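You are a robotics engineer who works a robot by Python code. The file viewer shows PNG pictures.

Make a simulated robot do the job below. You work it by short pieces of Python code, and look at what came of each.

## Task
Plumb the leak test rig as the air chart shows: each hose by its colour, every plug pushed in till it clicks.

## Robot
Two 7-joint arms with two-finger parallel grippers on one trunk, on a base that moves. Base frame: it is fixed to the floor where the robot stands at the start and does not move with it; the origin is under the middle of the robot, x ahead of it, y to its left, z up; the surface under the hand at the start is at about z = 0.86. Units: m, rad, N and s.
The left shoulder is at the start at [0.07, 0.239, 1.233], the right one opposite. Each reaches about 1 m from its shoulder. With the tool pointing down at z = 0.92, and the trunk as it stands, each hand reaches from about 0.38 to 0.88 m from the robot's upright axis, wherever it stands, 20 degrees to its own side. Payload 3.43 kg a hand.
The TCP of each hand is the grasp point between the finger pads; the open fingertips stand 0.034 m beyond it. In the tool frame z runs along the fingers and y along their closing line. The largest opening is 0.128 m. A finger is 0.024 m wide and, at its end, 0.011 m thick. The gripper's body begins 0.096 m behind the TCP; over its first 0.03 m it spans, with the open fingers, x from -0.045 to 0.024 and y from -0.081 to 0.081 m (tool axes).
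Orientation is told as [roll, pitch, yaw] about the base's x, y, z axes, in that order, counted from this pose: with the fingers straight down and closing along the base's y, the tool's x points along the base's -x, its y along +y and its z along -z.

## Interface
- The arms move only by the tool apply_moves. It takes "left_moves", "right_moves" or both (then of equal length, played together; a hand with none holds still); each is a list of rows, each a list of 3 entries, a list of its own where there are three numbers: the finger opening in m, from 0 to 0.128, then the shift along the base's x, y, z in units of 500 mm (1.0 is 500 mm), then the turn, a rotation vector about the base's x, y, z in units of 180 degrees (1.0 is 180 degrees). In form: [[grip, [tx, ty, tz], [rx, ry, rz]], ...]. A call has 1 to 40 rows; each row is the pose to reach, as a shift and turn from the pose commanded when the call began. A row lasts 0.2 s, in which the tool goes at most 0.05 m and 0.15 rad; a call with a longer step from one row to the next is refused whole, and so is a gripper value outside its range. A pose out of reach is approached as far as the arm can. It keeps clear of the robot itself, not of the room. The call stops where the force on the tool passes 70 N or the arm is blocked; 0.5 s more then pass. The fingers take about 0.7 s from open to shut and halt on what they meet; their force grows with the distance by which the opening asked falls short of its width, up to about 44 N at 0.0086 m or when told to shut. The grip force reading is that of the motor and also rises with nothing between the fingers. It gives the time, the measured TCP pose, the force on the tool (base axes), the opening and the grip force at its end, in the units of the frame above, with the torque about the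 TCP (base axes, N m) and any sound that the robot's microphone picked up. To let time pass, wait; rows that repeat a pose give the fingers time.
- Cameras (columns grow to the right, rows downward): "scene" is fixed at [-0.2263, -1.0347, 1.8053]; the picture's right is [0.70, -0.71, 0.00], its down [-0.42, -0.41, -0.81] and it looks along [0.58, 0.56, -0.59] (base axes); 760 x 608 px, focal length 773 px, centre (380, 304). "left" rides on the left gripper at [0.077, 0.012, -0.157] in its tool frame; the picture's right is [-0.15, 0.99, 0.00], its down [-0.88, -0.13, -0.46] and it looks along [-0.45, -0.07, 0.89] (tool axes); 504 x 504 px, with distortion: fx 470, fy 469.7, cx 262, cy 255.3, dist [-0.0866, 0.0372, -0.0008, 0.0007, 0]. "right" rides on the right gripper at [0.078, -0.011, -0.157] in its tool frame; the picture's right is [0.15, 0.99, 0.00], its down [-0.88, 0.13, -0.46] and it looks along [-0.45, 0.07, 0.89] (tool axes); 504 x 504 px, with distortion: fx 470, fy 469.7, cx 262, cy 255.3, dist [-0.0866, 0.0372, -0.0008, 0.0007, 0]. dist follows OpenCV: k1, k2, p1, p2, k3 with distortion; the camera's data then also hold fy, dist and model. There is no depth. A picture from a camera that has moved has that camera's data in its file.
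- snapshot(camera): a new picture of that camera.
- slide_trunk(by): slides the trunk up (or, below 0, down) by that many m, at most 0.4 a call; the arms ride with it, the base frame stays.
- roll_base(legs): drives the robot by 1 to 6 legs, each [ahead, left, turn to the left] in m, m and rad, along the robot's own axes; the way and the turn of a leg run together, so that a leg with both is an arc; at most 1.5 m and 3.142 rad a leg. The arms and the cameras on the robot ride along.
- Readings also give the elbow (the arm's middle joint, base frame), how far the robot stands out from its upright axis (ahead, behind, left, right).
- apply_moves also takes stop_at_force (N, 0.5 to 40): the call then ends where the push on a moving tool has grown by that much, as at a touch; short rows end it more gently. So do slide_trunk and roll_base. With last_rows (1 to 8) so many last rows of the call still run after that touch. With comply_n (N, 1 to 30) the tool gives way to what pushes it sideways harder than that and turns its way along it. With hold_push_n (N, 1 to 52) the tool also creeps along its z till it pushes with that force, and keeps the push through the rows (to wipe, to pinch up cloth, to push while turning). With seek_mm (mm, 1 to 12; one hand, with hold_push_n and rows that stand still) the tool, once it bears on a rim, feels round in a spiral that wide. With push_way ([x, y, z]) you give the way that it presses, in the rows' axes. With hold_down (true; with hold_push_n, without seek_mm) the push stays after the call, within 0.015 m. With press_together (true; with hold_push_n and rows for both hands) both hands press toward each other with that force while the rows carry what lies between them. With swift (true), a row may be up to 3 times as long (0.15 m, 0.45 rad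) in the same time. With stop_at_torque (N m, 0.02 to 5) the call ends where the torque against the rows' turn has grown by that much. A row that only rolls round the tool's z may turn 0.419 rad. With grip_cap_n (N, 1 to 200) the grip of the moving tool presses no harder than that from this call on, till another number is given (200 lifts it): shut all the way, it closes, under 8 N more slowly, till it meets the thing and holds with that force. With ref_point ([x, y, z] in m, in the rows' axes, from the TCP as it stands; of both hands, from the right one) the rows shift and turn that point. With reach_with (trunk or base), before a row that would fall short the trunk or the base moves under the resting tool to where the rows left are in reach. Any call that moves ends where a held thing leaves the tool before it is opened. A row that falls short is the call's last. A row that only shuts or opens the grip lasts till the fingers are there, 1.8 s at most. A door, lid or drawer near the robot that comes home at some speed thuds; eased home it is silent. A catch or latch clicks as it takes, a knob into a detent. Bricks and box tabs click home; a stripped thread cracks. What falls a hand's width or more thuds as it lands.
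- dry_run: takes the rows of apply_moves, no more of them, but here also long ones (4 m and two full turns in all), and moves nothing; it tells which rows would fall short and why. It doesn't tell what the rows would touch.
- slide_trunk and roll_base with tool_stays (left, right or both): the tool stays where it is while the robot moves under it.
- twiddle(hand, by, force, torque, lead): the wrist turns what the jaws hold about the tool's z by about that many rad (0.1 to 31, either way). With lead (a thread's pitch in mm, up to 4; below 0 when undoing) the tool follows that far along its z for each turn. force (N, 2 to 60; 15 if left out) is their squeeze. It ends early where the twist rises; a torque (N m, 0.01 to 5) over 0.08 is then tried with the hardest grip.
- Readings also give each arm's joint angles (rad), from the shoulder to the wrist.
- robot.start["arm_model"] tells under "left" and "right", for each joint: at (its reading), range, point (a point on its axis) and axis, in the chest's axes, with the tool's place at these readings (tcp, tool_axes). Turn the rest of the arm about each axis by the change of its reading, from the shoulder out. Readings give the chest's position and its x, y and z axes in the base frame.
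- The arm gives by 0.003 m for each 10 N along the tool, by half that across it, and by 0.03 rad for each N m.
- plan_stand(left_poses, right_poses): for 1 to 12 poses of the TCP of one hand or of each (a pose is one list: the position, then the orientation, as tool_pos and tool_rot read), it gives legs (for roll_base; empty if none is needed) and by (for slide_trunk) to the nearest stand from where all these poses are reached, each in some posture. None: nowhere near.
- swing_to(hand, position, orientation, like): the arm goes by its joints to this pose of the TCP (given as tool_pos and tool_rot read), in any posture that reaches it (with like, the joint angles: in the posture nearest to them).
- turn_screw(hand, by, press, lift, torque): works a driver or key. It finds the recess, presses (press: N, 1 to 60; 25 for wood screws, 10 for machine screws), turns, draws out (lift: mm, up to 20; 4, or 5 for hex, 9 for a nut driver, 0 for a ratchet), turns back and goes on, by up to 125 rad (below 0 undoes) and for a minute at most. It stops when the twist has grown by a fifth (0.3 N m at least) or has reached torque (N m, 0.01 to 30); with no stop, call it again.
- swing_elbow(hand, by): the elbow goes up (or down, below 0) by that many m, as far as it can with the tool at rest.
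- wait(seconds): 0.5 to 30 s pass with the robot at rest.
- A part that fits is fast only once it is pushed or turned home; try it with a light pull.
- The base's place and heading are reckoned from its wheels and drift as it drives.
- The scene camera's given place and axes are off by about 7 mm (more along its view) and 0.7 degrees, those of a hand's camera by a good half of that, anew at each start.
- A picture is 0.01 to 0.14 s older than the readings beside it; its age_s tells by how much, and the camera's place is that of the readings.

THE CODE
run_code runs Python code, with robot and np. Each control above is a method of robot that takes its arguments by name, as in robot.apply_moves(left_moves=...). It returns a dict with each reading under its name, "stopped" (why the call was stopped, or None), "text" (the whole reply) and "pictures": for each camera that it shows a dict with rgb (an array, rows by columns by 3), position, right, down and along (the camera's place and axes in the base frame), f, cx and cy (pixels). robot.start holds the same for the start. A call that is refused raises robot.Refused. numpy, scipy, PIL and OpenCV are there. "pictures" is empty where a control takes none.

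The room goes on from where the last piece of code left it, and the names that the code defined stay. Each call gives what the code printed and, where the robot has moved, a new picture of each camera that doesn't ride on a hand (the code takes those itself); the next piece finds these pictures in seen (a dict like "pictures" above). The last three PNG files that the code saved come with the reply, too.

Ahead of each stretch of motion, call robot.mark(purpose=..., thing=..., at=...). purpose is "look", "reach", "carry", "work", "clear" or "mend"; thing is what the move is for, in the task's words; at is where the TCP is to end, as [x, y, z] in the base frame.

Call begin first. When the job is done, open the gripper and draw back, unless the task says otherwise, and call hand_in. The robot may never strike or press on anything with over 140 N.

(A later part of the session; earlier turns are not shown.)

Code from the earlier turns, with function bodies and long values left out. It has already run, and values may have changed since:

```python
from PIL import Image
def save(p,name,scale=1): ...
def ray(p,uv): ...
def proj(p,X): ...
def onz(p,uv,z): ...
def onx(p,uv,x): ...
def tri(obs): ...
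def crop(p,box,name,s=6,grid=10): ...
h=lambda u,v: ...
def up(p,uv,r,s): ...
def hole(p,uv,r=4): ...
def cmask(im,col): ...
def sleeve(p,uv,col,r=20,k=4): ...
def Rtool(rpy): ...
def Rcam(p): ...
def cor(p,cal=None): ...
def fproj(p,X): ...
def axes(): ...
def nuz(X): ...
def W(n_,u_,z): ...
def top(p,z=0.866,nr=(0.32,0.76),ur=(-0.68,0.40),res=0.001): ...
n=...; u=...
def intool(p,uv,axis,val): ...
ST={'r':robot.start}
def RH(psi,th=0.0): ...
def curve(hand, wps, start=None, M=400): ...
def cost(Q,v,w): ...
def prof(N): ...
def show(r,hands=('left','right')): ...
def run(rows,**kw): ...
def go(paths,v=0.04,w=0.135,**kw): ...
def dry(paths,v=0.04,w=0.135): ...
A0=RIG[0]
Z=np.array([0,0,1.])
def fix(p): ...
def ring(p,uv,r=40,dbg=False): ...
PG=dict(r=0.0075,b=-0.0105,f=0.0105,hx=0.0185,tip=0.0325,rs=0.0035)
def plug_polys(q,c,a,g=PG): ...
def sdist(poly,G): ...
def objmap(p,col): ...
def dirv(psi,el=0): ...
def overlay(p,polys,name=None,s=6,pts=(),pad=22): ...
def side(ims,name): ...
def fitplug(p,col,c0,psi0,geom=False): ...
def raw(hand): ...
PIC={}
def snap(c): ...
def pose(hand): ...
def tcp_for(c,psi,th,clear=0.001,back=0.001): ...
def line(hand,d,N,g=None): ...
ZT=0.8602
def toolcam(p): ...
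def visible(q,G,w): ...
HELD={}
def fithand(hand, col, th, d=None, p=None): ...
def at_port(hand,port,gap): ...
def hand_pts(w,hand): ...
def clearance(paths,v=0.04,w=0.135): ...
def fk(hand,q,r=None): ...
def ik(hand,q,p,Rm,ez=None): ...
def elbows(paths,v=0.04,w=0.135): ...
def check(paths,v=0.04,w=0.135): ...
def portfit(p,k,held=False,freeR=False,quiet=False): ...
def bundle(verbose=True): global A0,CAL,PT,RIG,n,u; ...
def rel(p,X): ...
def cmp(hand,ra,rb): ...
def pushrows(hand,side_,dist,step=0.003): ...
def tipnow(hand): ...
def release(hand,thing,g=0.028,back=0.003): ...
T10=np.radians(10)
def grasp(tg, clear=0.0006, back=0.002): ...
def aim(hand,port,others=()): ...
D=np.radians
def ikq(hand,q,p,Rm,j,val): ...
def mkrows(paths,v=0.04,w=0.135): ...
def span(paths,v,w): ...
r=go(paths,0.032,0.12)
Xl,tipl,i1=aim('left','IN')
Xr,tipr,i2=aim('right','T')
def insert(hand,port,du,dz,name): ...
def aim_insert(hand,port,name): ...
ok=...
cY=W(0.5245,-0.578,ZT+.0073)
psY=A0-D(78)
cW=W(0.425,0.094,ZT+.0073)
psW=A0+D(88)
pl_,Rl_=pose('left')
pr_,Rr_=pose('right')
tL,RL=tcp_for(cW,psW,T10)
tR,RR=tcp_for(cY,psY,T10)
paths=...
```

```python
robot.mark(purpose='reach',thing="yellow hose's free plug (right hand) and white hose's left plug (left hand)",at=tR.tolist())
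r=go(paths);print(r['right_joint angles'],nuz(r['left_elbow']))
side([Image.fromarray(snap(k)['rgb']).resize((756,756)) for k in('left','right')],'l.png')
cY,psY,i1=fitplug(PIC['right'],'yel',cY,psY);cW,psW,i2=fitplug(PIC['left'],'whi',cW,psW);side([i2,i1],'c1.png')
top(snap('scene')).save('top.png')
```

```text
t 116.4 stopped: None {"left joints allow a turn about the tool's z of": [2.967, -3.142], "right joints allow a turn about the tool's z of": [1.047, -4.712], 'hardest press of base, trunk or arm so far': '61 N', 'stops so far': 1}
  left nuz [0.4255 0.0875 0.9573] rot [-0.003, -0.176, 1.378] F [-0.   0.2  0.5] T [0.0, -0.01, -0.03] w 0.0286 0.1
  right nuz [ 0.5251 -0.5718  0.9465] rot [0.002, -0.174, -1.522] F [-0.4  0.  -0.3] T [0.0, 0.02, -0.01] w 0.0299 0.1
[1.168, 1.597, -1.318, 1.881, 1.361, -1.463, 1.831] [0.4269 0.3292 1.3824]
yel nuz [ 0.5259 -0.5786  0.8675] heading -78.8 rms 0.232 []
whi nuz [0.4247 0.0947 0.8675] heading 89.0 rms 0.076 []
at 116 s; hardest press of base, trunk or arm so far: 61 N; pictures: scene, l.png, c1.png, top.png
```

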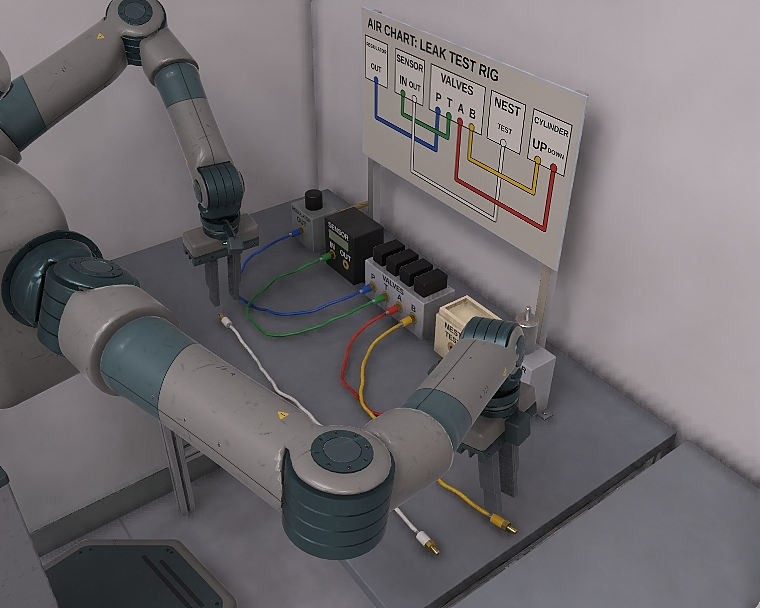

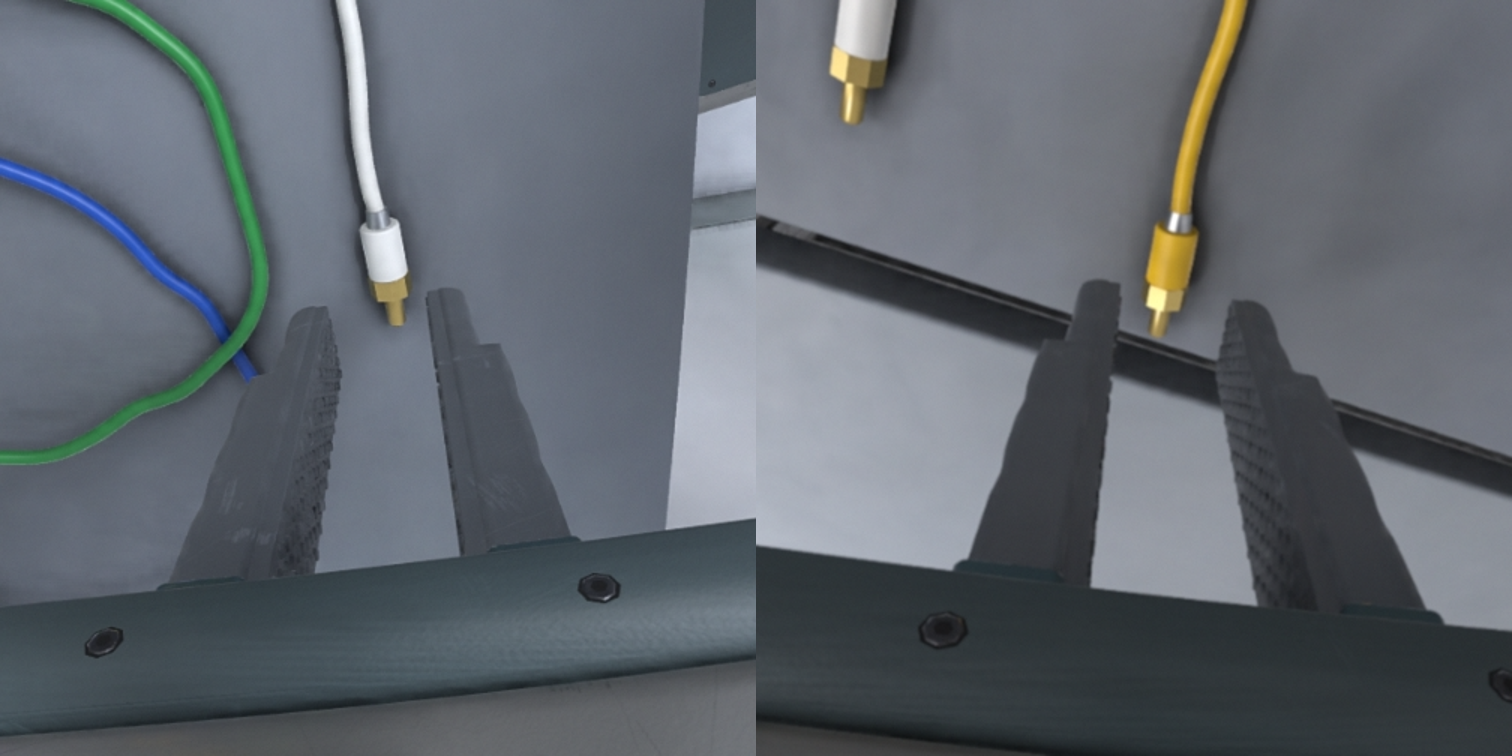

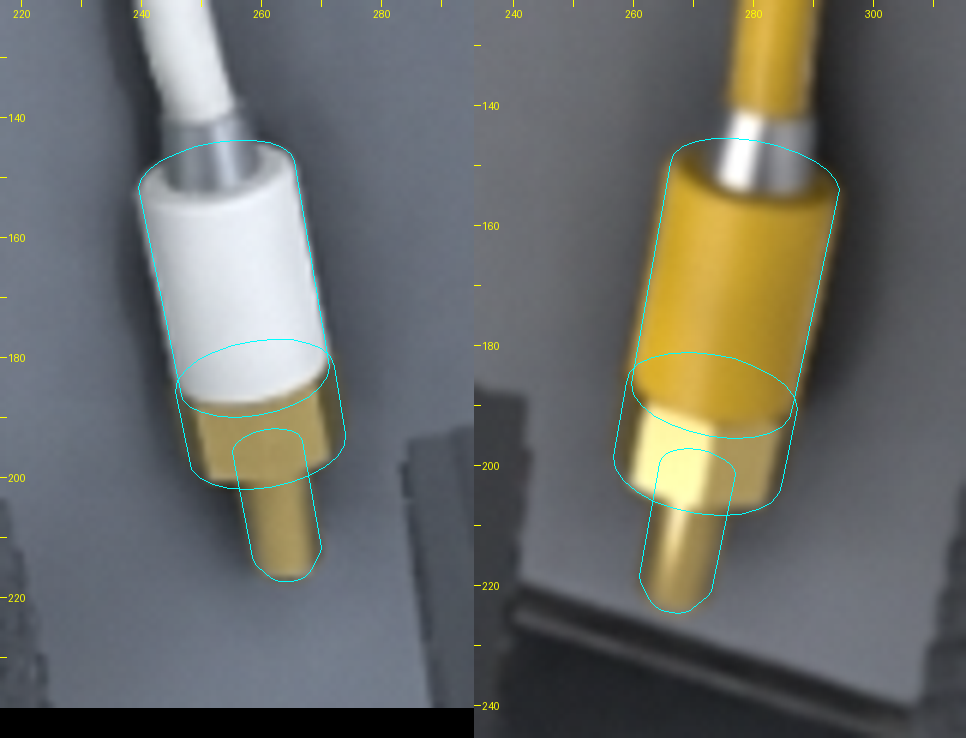

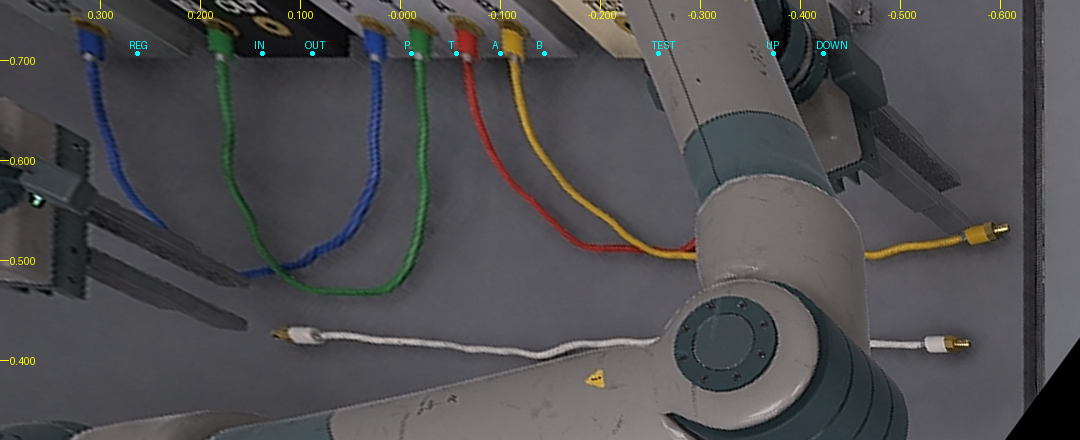

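```python
robot.mark(purpose='reach',thing="yellow hose's free plug",at=tcp_for(cY,psY,T10)[0].tolist())
ims=grasp({'right':(cY,psY,T10,'yel')},clear=0.0007,back=0.0028)
if ims and 0.011<ST['r']['right_grip_width']<0.017:
    tR,RR=at_port('right','UP',0.009)
    paths={'right':[(W(0.56,-0.565,0.96),RH(A0-D(70),T10),None),(W(0.625,-0.44,0.98),RH(A0-D(15),T10),None),(W(0.642,-0.370,0.968),RH(A0,T10),None),(tR,RR,None)]}
    check(paths,0.03,0.12)
side(ims,'c1.png')
```

```text
t 118.1 stopped: None {"right joints allow a turn about the tool's z of": [1.047, -4.887], 'hardest press of base, trunk or arm so far': '61 N', 'stops so far': 1}
  right nuz [ 0.5259 -0.5695  0.8963] rot [-0.002, -0.173, -1.531] F [-0.1  1.4  0.6] T [-0.01, -0.02, -0.04] w 0.0299 0.0
t 118.6 stopped: None {'left_mean force': [-0.21, 0.13, -0.41], 'right_mean force': [-0.15, 0.27, -0.02], "right joints allow a turn about the tool's z of": [1.047, -4.887], 'hardest press of base, trunk or arm so far': '61 N', 'stops so far': 1}
  right nuz [ 0.5254 -0.5693  0.8967] rot [-0.002, -0.172, -1.531] F [-0.6  0.   0. ] T [-0.01, 0.03, 0.01] w 0.0137 44.4
right yel in tool [-0.0027  0.0005  0.0306] [-0.9848 -0.0048  0.1736] tip [-0.0337  0.0004  0.036 ]
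right near {'cyl': (0.0095, 15), 'barrel': (0.021, 15)} lowest 0.8659
hands apart 0.278
right elbow max u -0.579 (wall 0.467) min z 1.17 end [ 0.3456 -0.579   1.1737] q [ 1.21  1.19 -1.28  1.79  1.31 -1.42  0.76] joint margin 0.50
rows [16] every row is in reach
at 119 s; hardest press of base, trunk or arm so far: 61 N; pictures: scene, c1.png
```

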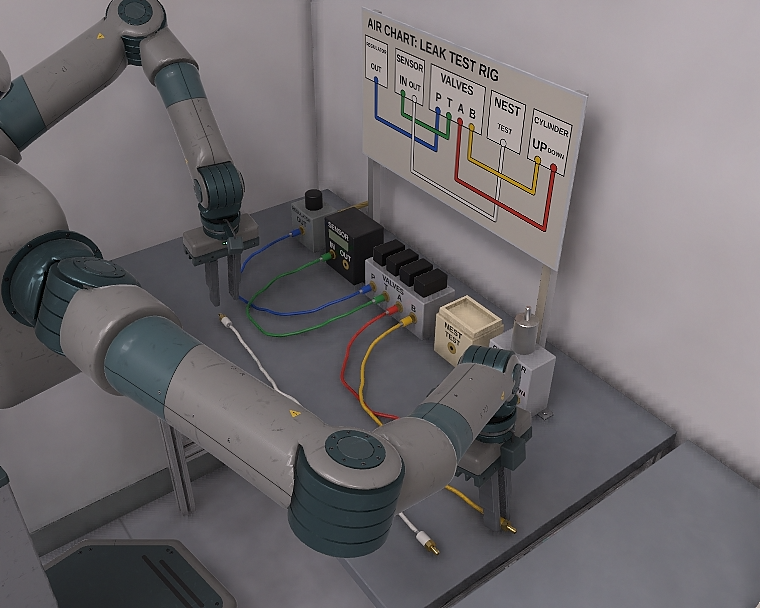

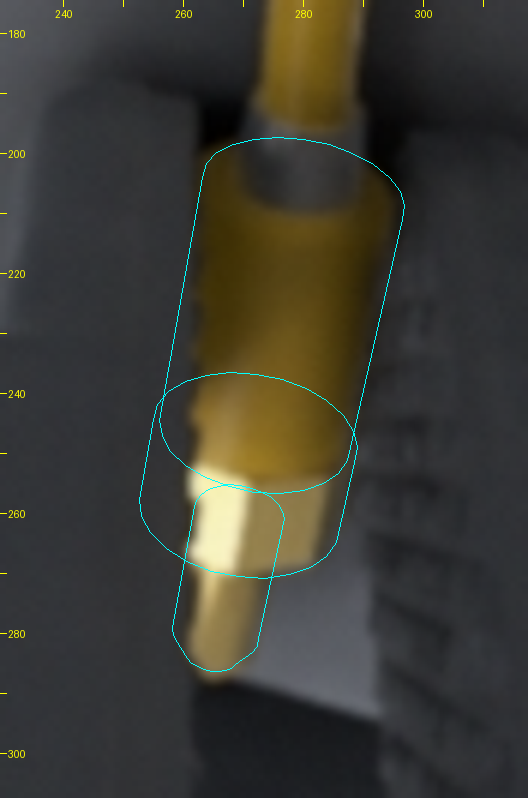

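```python
HELD['right']['c'][1]=0.0;HELD['right']['tip'][1]=0.0
robot.mark(purpose='carry',thing='yellow plug to CYLINDER UP',at=tR.tolist())
r=go(paths,0.03,0.12)
X,tip,im=aim('right','UP');im.save('c1.png');save(PIC['right'],'r.png',2)
```

```text
t 122.3 stopped: None {"right joints allow a turn about the tool's z of": [2.269, -3.665], 'hardest press of base, trunk or arm so far': '61 N', 'stops so far': 1}
  right nuz [ 0.6613 -0.3741  0.9277] rot [0.002, -0.18, -0.17] F [ 0.   0.4 -0.2] T [0.02, -0.03, 0.02] w 0.0127 44.0
UP seen du,dz,R (mm) [-0.47  1.27 11.5 ] rms 0.114
tip [ 0.7    -0.3745  0.8977] axis [ 0.9999 -0.0122  0.0042] port seen [ 0.7065 -0.374   0.8998] model [ 0.7065 -0.3736  0.8985]
at 122 s; hardest press of base, trunk or arm so far: 61 N; pictures: scene, c1.png, r.png
```

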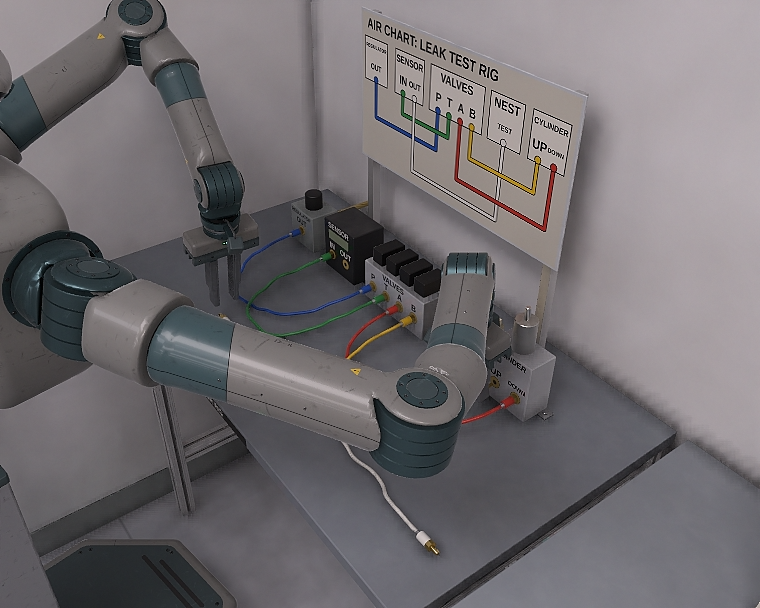

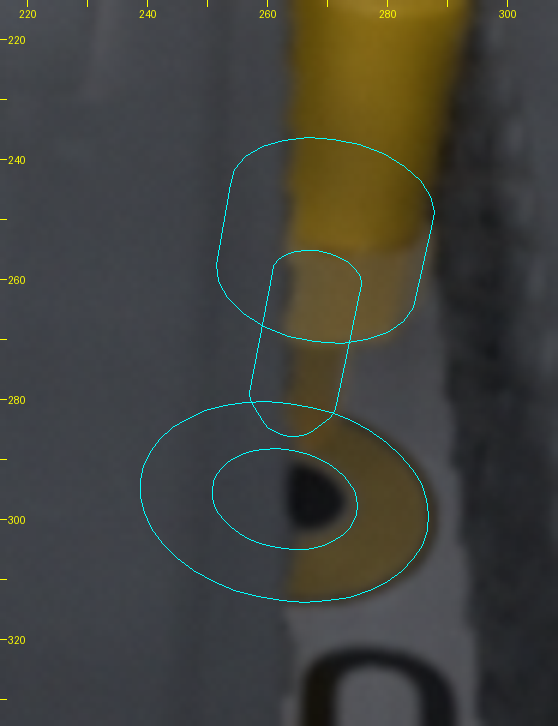

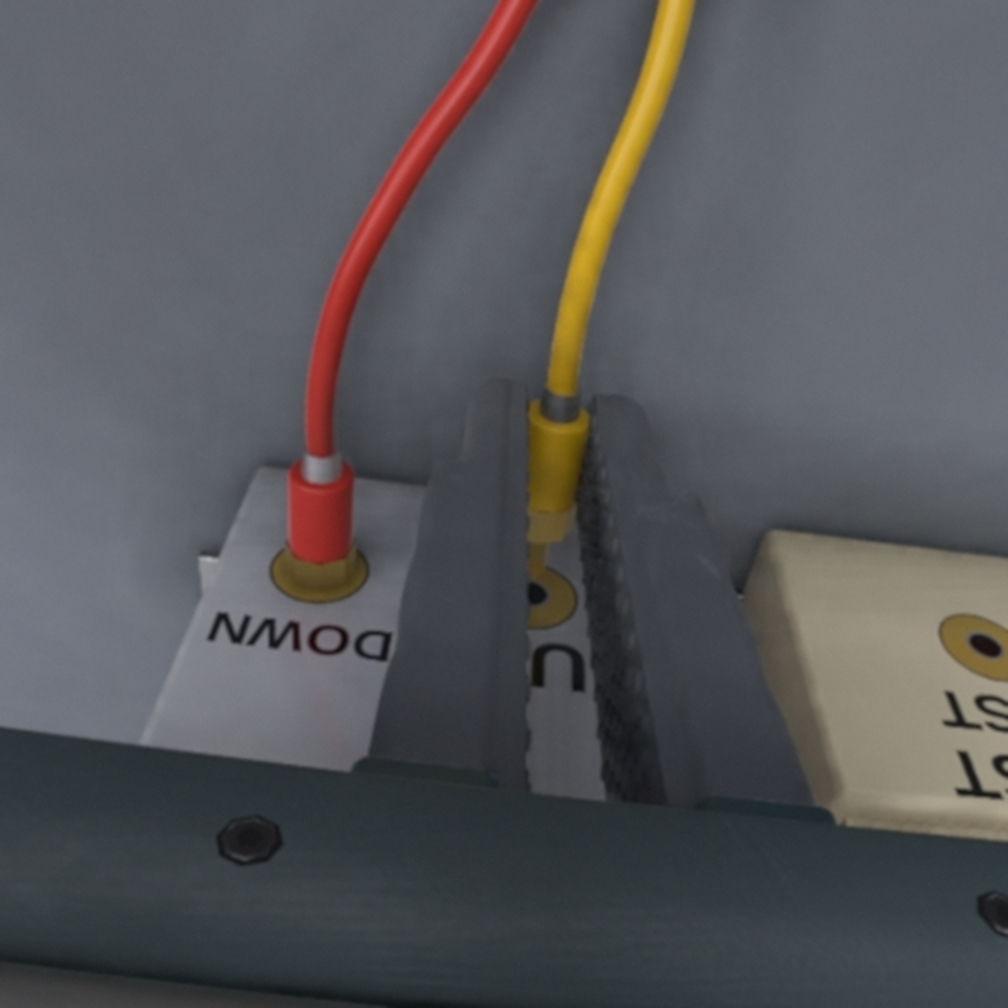

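```python
ok=aim_insert('right','UP','yellow plug into CYLINDER UP');print(ok)
if ok:
    release('right','yellow plug in CYLINDER UP',0.028,0.002)
    Sx=snap('scene');uv=sleeve(Sx,(423,538),'whi',k=3);print(uv)
    cV=W(0.415,-0.536,ZT+.0073);psV=A0-D(90)
    if uv is not None: print(nuz(onz(cor(Sx),uv,ZT+.0073)))
    pr_,Rr_=pose('right');tR,RR=tcp_for(cV,psV,T10)
    paths={'right':[(pr_+0.08*Z-0.03*n,Rr_,0.028),(tR+0.10*Z,RR,0.03),(tR+0.05*Z,RR,None)]}
    check(paths)
    robot.mark(purpose='reach',thing="white hose's right plug",at=tR.tolist())
    r=go(paths);print(r['right_joint angles'])
    side([Image.fromarray(snap(k)['rgb']).resize((756,756)) for k in('left','right')],'l.png')
    cV,psV,i1=fitplug(PIC['right'],'whi',cV,psV);cW,psW,i2=fitplug(PIC['left'],'whi',cW,psW);side([i2,i1],'c2.png')
```

```text
UP seen du,dz,R (mm) [-0.45  1.26 11.5 ] rms 0.116
tip [ 0.7    -0.3745  0.8977] axis [ 0.9999 -0.0122  0.0042] port seen [ 0.7065 -0.374   0.8998] model [ 0.7065 -0.3736  0.8985]
t 125.1 stopped: None {"right joints allow a turn about the tool's z of": [2.269, -3.665], 'heard': 'snap', 'hardest press of base, trunk or arm so far': '61 N', 'stops so far': 1}
  right nuz [ 0.6823 -0.3726  0.9281] rot [0.001, -0.16, -0.168] F [-12.9   0.6   0.1] T [0.08, 0.38, 0.05] w 0.0127 44.2
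tip [ 0.7201 -0.3736  0.8982] heard snap
t 126.1 stopped: None {"right joints allow a turn about the tool's z of": [2.269, -3.665], 'hardest press of base, trunk or arm so far': '61 N', 'stops so far': 1}
  right nuz [ 0.6812 -0.3742  0.9272] rot [0.005, -0.178, -0.167] F [ 7.2 -0.8 -5. ] T [0.02, 0.05, 0.05] w 0.0127 43.9
tip [ 0.7204 -0.3741  0.8979] pull 7.213553122259697
True
t 127.6 stopped: None {"right joints allow a turn about the tool's z of": [2.269, -3.665], 'hardest press of base, trunk or arm so far': '61 N', 'stops so far': 1}
  right nuz [ 0.6802 -0.3708  0.9285] rot [0.005, -0.178, -0.167] F [ 0.1 -0.3  0.6] T [-0.02, -0.03, -0.03] w 0.0279 0.0
[422.0165 537.1839]
[ 0.4152 -0.5354  0.8675]
right near {'cyl': (0.0121, 0), 'barrel': (0.0138, 0), 'rod': (0.0288, 0)} lowest 0.8987
hands apart 0.27
right elbow max u -0.571 (wall 0.467) min z 1.18 end [ 0.1266 -0.6538  1.2536] q [ 1.22  1.77 -1.44  2.22  1.35 -1.47  2.22] joint margin 0.29
rows [16] every row is in reach
t 131.4 stopped: None {"right joints allow a turn about the tool's z of": [0.698, -5.236], 'hardest press of base, trunk or arm so far': '61 N', 'stops so far': 1}
  right nuz [ 0.4141 -0.5313  0.9473] rot [0.002, -0.177, -1.732] F [-0.2 -0.3 -0.4] T [0.02, 0.04, 0.03] w 0.0308 0.1
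[1.21, 1.775, -1.431, 2.227, 1.347, -1.459, 2.222]
whi nuz [ 0.4155 -0.5395  0.8675] heading -89.8 rms 0.116 []
whi nuz [0.4246 0.0948 0.8675] heading 88.8 rms 0.095 []
at 131 s; hardest press of base, trunk or arm so far: 61 N; pictures: scene, c1.png, l.png, c2.png
```

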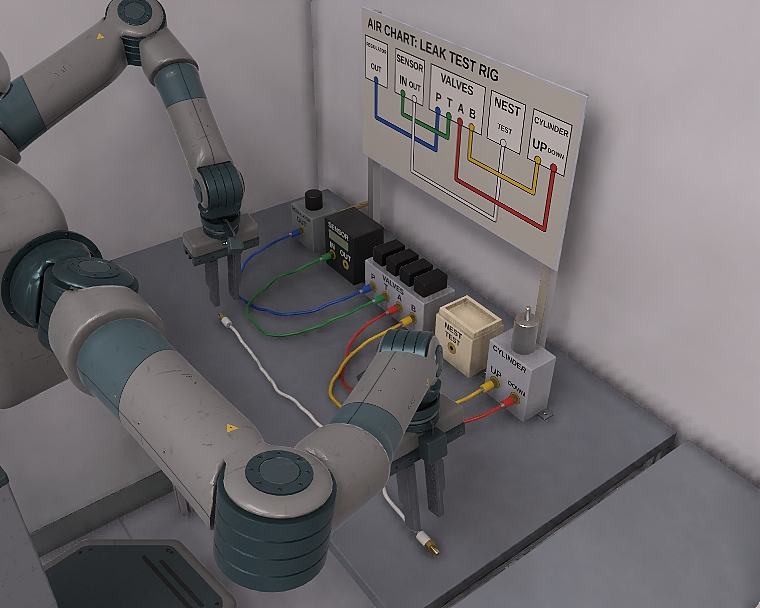

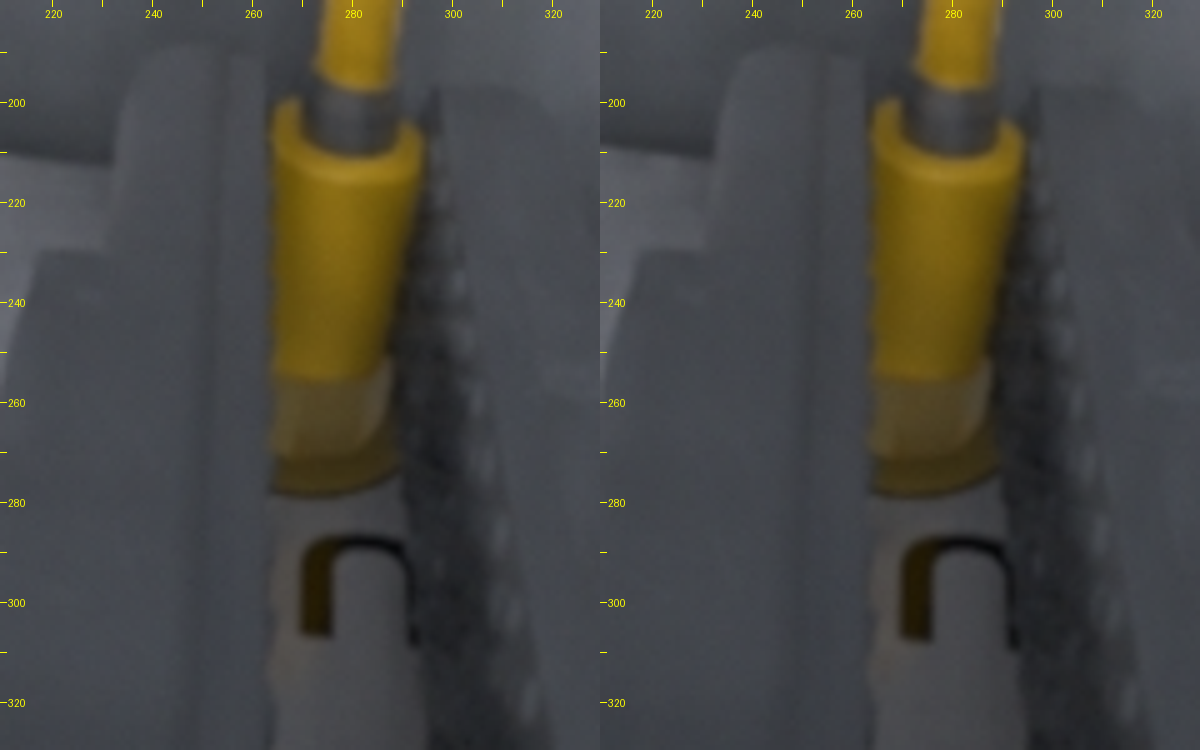

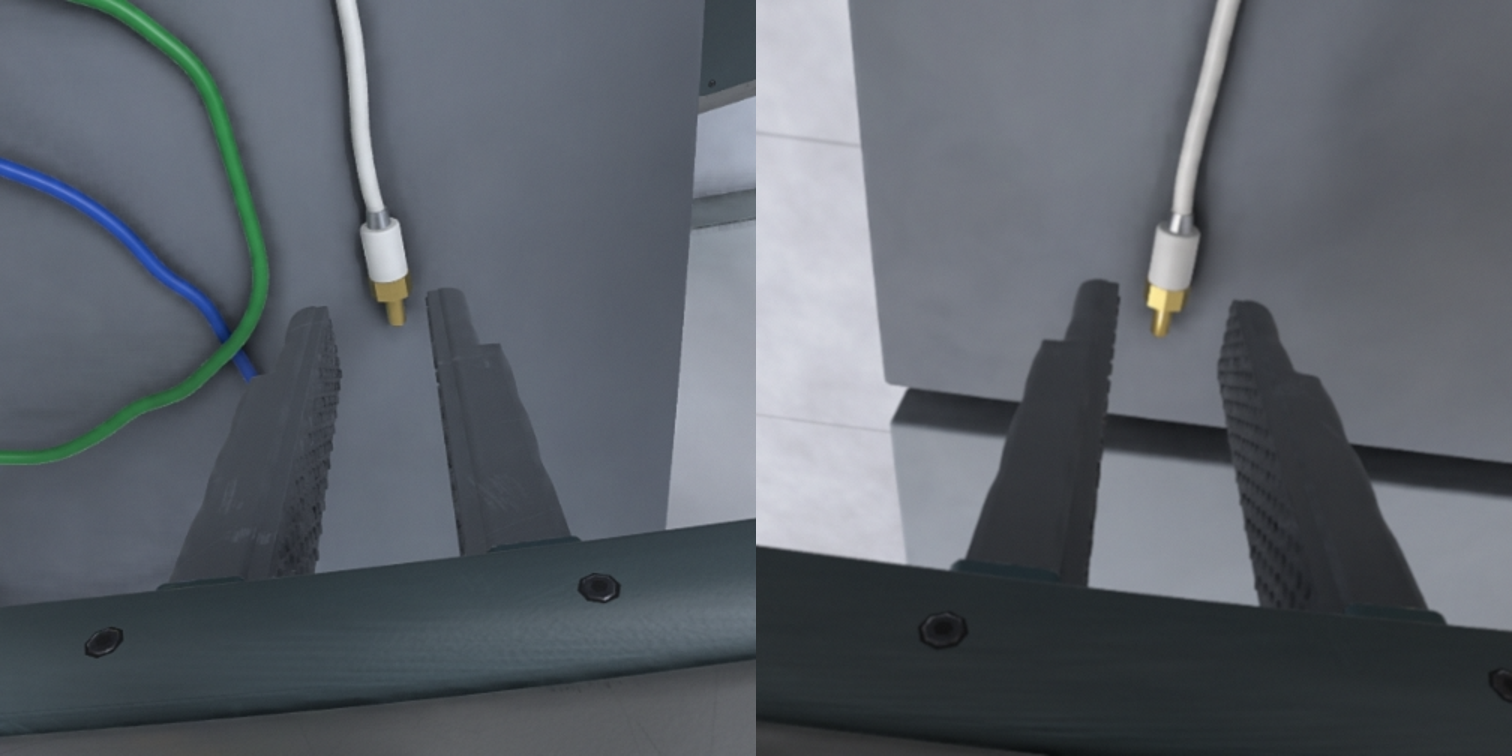

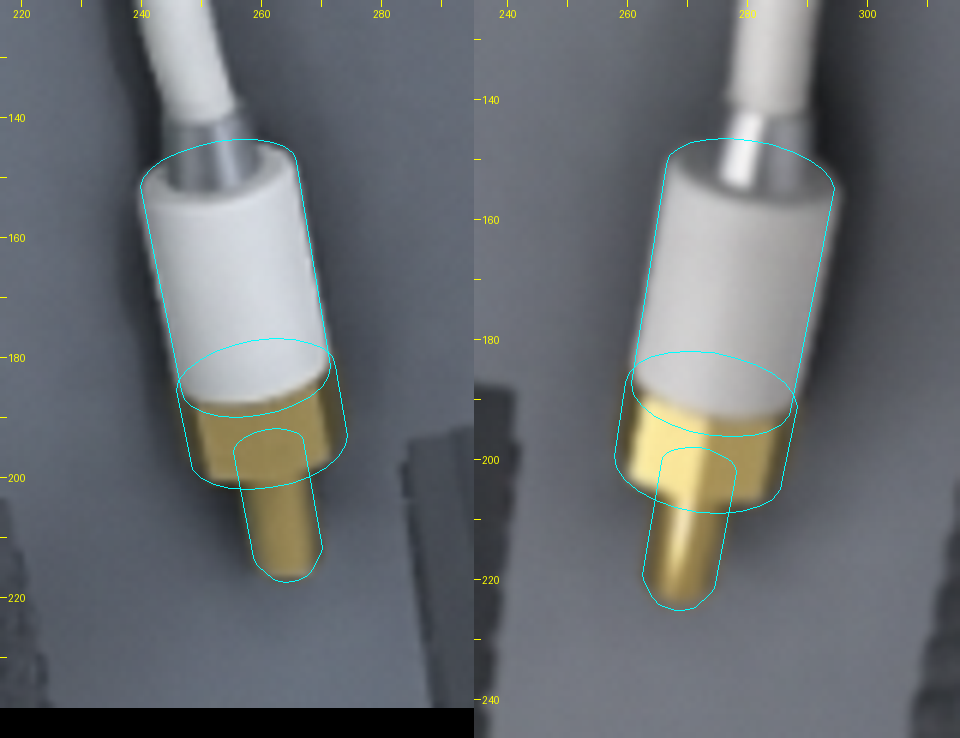

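```python
robot.mark(purpose='reach',thing="white hose's two plugs",at=tcp_for(cV,psV,T10)[0].tolist())
ims=grasp({'left':(cW,psW,T10,'whi'),'right':(cV,psV,T10,'whi')},clear=0.0005,back=0.002)
for hd,c in(('left',cW),('right',cV)): print(hd,'expected in tool',pose(hd)[1].T@(c-pose(hd)[0]))
side(ims,'c1.png')
crop(snap('scene'),(460,360,540,420),'c2.png',14,5)
```

```text
t 133.4 stopped: None {"left joints allow a turn about the tool's z of": [3.142, -2.793], "right joints allow a turn about the tool's z of": [0.698, -5.236], 'hardest press of base, trunk or arm so far': '61 N', 'stops so far': 1}
  left nuz [0.4222 0.0876 0.8969] rot [0.001, -0.178, 1.386] F [-0.2  0.5 -0.4] T [-0.01, 0.02, 0.0] w 0.0286 0.0
  right nuz [ 0.4167 -0.5324  0.8969] rot [-0.007, -0.171, -1.73] F [ 0.5  0.2 -0.1] T [0.04, -0.02, 0.0] w 0.0308 0.0
t 134.0 stopped: None {'left_mean force': [0.02, 0.0, 0.1], 'right_mean force': [0.12, -0.14, 0.24], "left joints allow a turn about the tool's z of": [3.142, -2.793], "right joints allow a turn about the tool's z of": [0.698, -5.236], 'hardest press of base, trunk or arm so far': '61 N', 'stops so far': 1}
  left nuz [0.4234 0.0879 0.8956] rot [0.003, -0.178, 1.386] F [ 0.6 -0.9 -0.1] T [0.01, -0.01, 0.03] w 0.0139 44.0
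  right nuz [ 0.4169 -0.5325  0.8966] rot [0.001, -0.177, -1.731] F [-0.3 -0.1  1.2] T [0.02, -0.03, -0.01] w 0.0142 44.2
left whi in tool [-0.004   0.0038  0.0289] [-0.983  -0.0605  0.1733] tip [-0.035   0.0019  0.0344]
right whi in tool [-0.0225 -0.0036  0.0297] [-0.9763 -0.1313  0.1721] tip [-0.0533 -0.0078  0.0352]
left expected in tool [-0.0019  0.0003  0.0289]
right expected in tool [-0.0024 -0.0012  0.0298]
at 134 s; hardest press of base, trunk or arm so far: 61 N; pictures: scene, c1.png, c2.png
```

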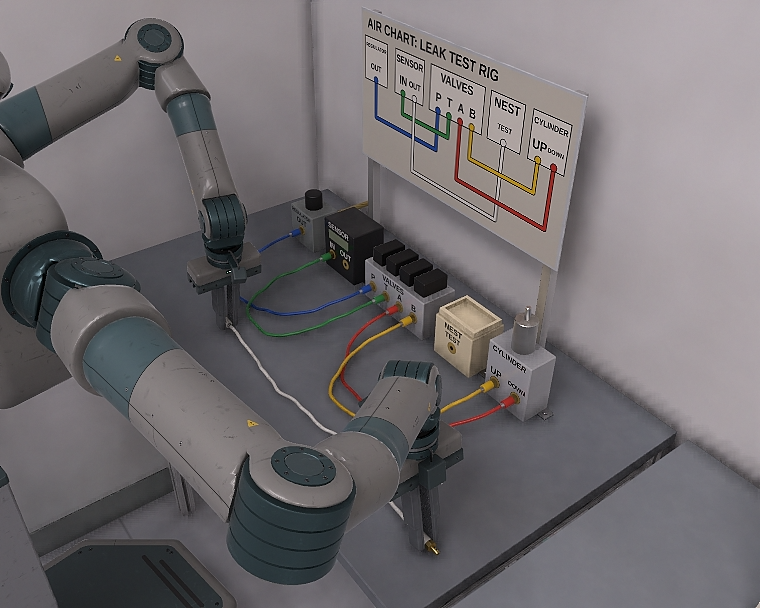

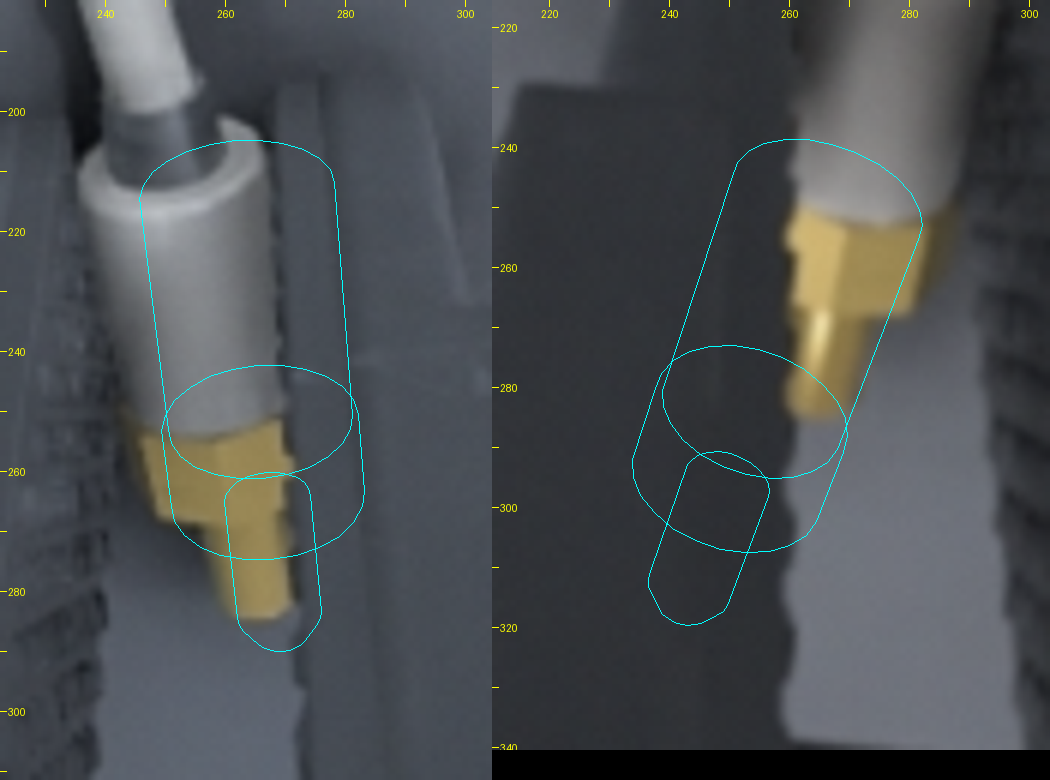

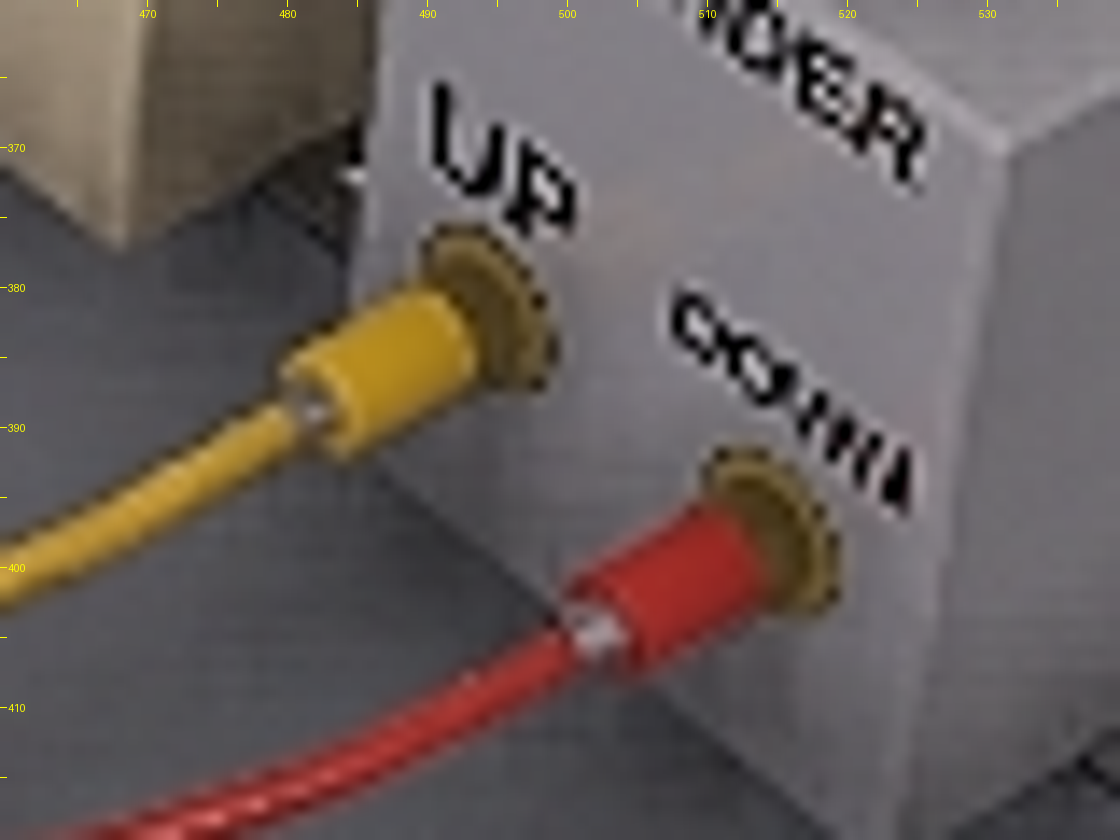

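```python
ims=[]
for hd,x,y,sl,d in(('left',-0.001,0.0,0.01,0.0292),('right',-0.0019,-0.0002,-0.008,0.0297)):
    c=np.array([x,y,d]);a=np.array([-np.cos(T10),sl,np.sin(T10)])
    HELD[hd]=dict(c=c,a=a,th=T10,d=d,col='whi',tip=c+a*PG['tip'])
    ims.append(overlay(PIC[hd],plug_polys(toolcam(PIC[hd]),c,a)[:3]))
side(ims,'c1.png')
tL,RL=at_port('left','OUT',0.009);tR,RR=at_port('right','TEST',0.009)
paths={'left':[(W(0.46,0.075,1.02),RH(A0+D(82),T10),None),(W(0.61,0.08,1.04),RH(A0+D(25),T10),None),(W(0.645,0.086,0.99),RH(A0,T10),None),(tL,RL,None)],
'right':[(W(0.46,-0.51,1.02),RH(A0-D(82),T10),None),(W(0.61,-0.34,1.04),RH(A0-D(25),T10),None),(W(0.645,-0.26,0.99),RH(A0,T10),None),(tR,RR,None)]}
check(paths,0.032,0.12);span(paths,0.032,0.12)
```

```text
left near {'sensor': (0.0095, 19)} lowest 0.8648
right near {'nest': (0.0095, 19)} lowest 0.8656
hands apart 0.183
left elbow max u 0.361 (wall 0.467) min z 1.29 end [0.4427 0.3534 1.2851] q [ 1.73  0.16 -2.01  1.49 -1.54  1.1  -1.97] joint margin 0.38
right elbow max u -0.524 (wall 0.467) min z 1.16 end [ 0.4063 -0.5242  1.1571] q [ 1.25  1.   -1.31  1.87  1.25 -1.51  1.01] joint margin 0.27
rows [20, 20] every row is in reach
span [0.632 0.627 0.618 0.606 0.59  0.572 0.551 0.531 0.51  0.49  0.47  0.449 0.428 0.408 0.387 0.366 0.352 0.347 0.346 0.345]
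[[ 0.609 -0.345  1.001]
 [ 0.623 -0.324  0.996]
 [ 0.634 -0.302  0.986]
 [ 0.644 -0.281  0.968]
 [ 0.654 -0.266  0.943]
 [ 0.661 -0.26   0.918]
 [ 0.665 -0.258  0.904]
 [ 0.666 -0.258  0.899]]
at 134 s; hardest press of base, trunk or arm so far: 61 N; pictures: scene, c1.png
```

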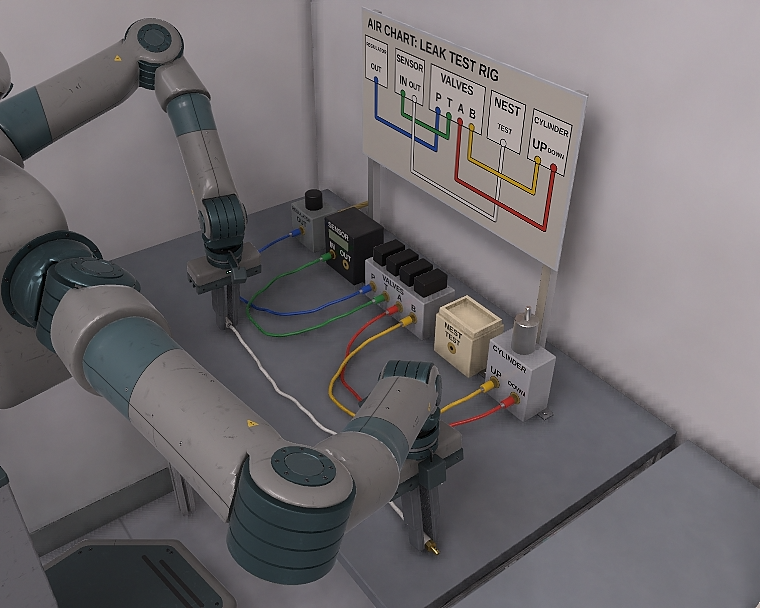

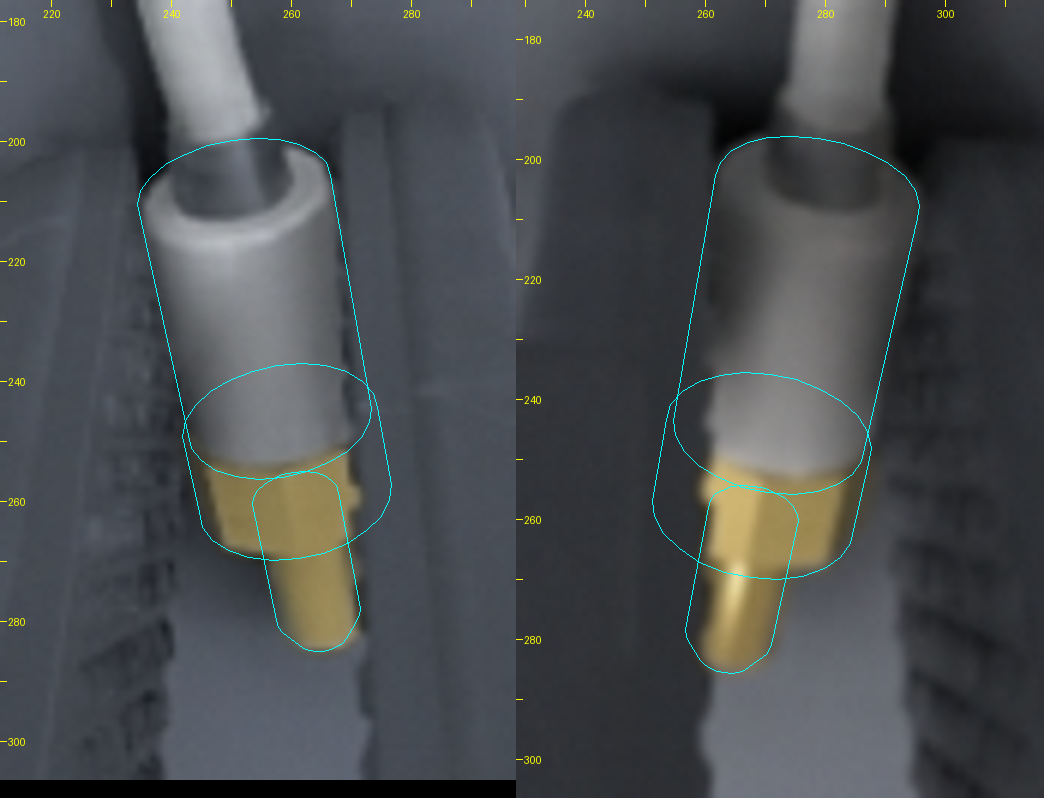

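```python
robot.mark(purpose='carry',thing='white hose to SENSOR OUT and NEST TEST',at=tR.tolist())
r=go(paths,0.032,0.12);print(nuz(r['left_elbow']))
Xl,tipl,i1=aim('left','OUT');Xr,tipr,i2=aim('right','TEST');side([i1,i2],'c1.png')
side([Image.fromarray(PIC[k]['rgb']).resize((756,756)) for k in('left','right')],'l.png')
```

```text
t 138.5 stopped: None {"left joints allow a turn about the tool's z of": [0.873, -5.061], "right joints allow a turn about the tool's z of": [2.094, -4.014], 'hardest press of base, trunk or arm so far': '61 N', 'stops so far': 1}
  left nuz [0.6575 0.086  0.9272] rot [0.005, -0.17, -0.159] F [ 0.4 -0.5 -0.2] T [-0.02, 0.04, 0.02] w 0.0138 44.0
  right nuz [ 0.6586 -0.2578  0.9272] rot [0.0, -0.176, -0.16] F [ 0.1 -0.6 -0.6] T [-0.02, -0.01, -0.02] w 0.0142 44.3
[0.4459 0.3535 1.2851]
OUT seen du,dz,R (mm) [-0.35 -0.86 11.5 ] rms 0.177
tip [0.6947 0.0866 0.8988] axis [ 1.      0.0122 -0.004 ] port seen [0.7065 0.0871 0.8977] model [0.7065 0.0874 0.8986]
TEST seen du,dz,R (mm) [ 0.37 -0.22 11.5 ] rms 0.074
tip [ 0.6962 -0.2582  0.898 ] axis [ 1.     -0.0083  0.0012] port seen [ 0.7065 -0.2581  0.8984] model [ 0.7065 -0.2585  0.8986]
at 139 s; hardest press of base, trunk or arm so far: 61 N; pictures: scene, c1.png, l.png
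```

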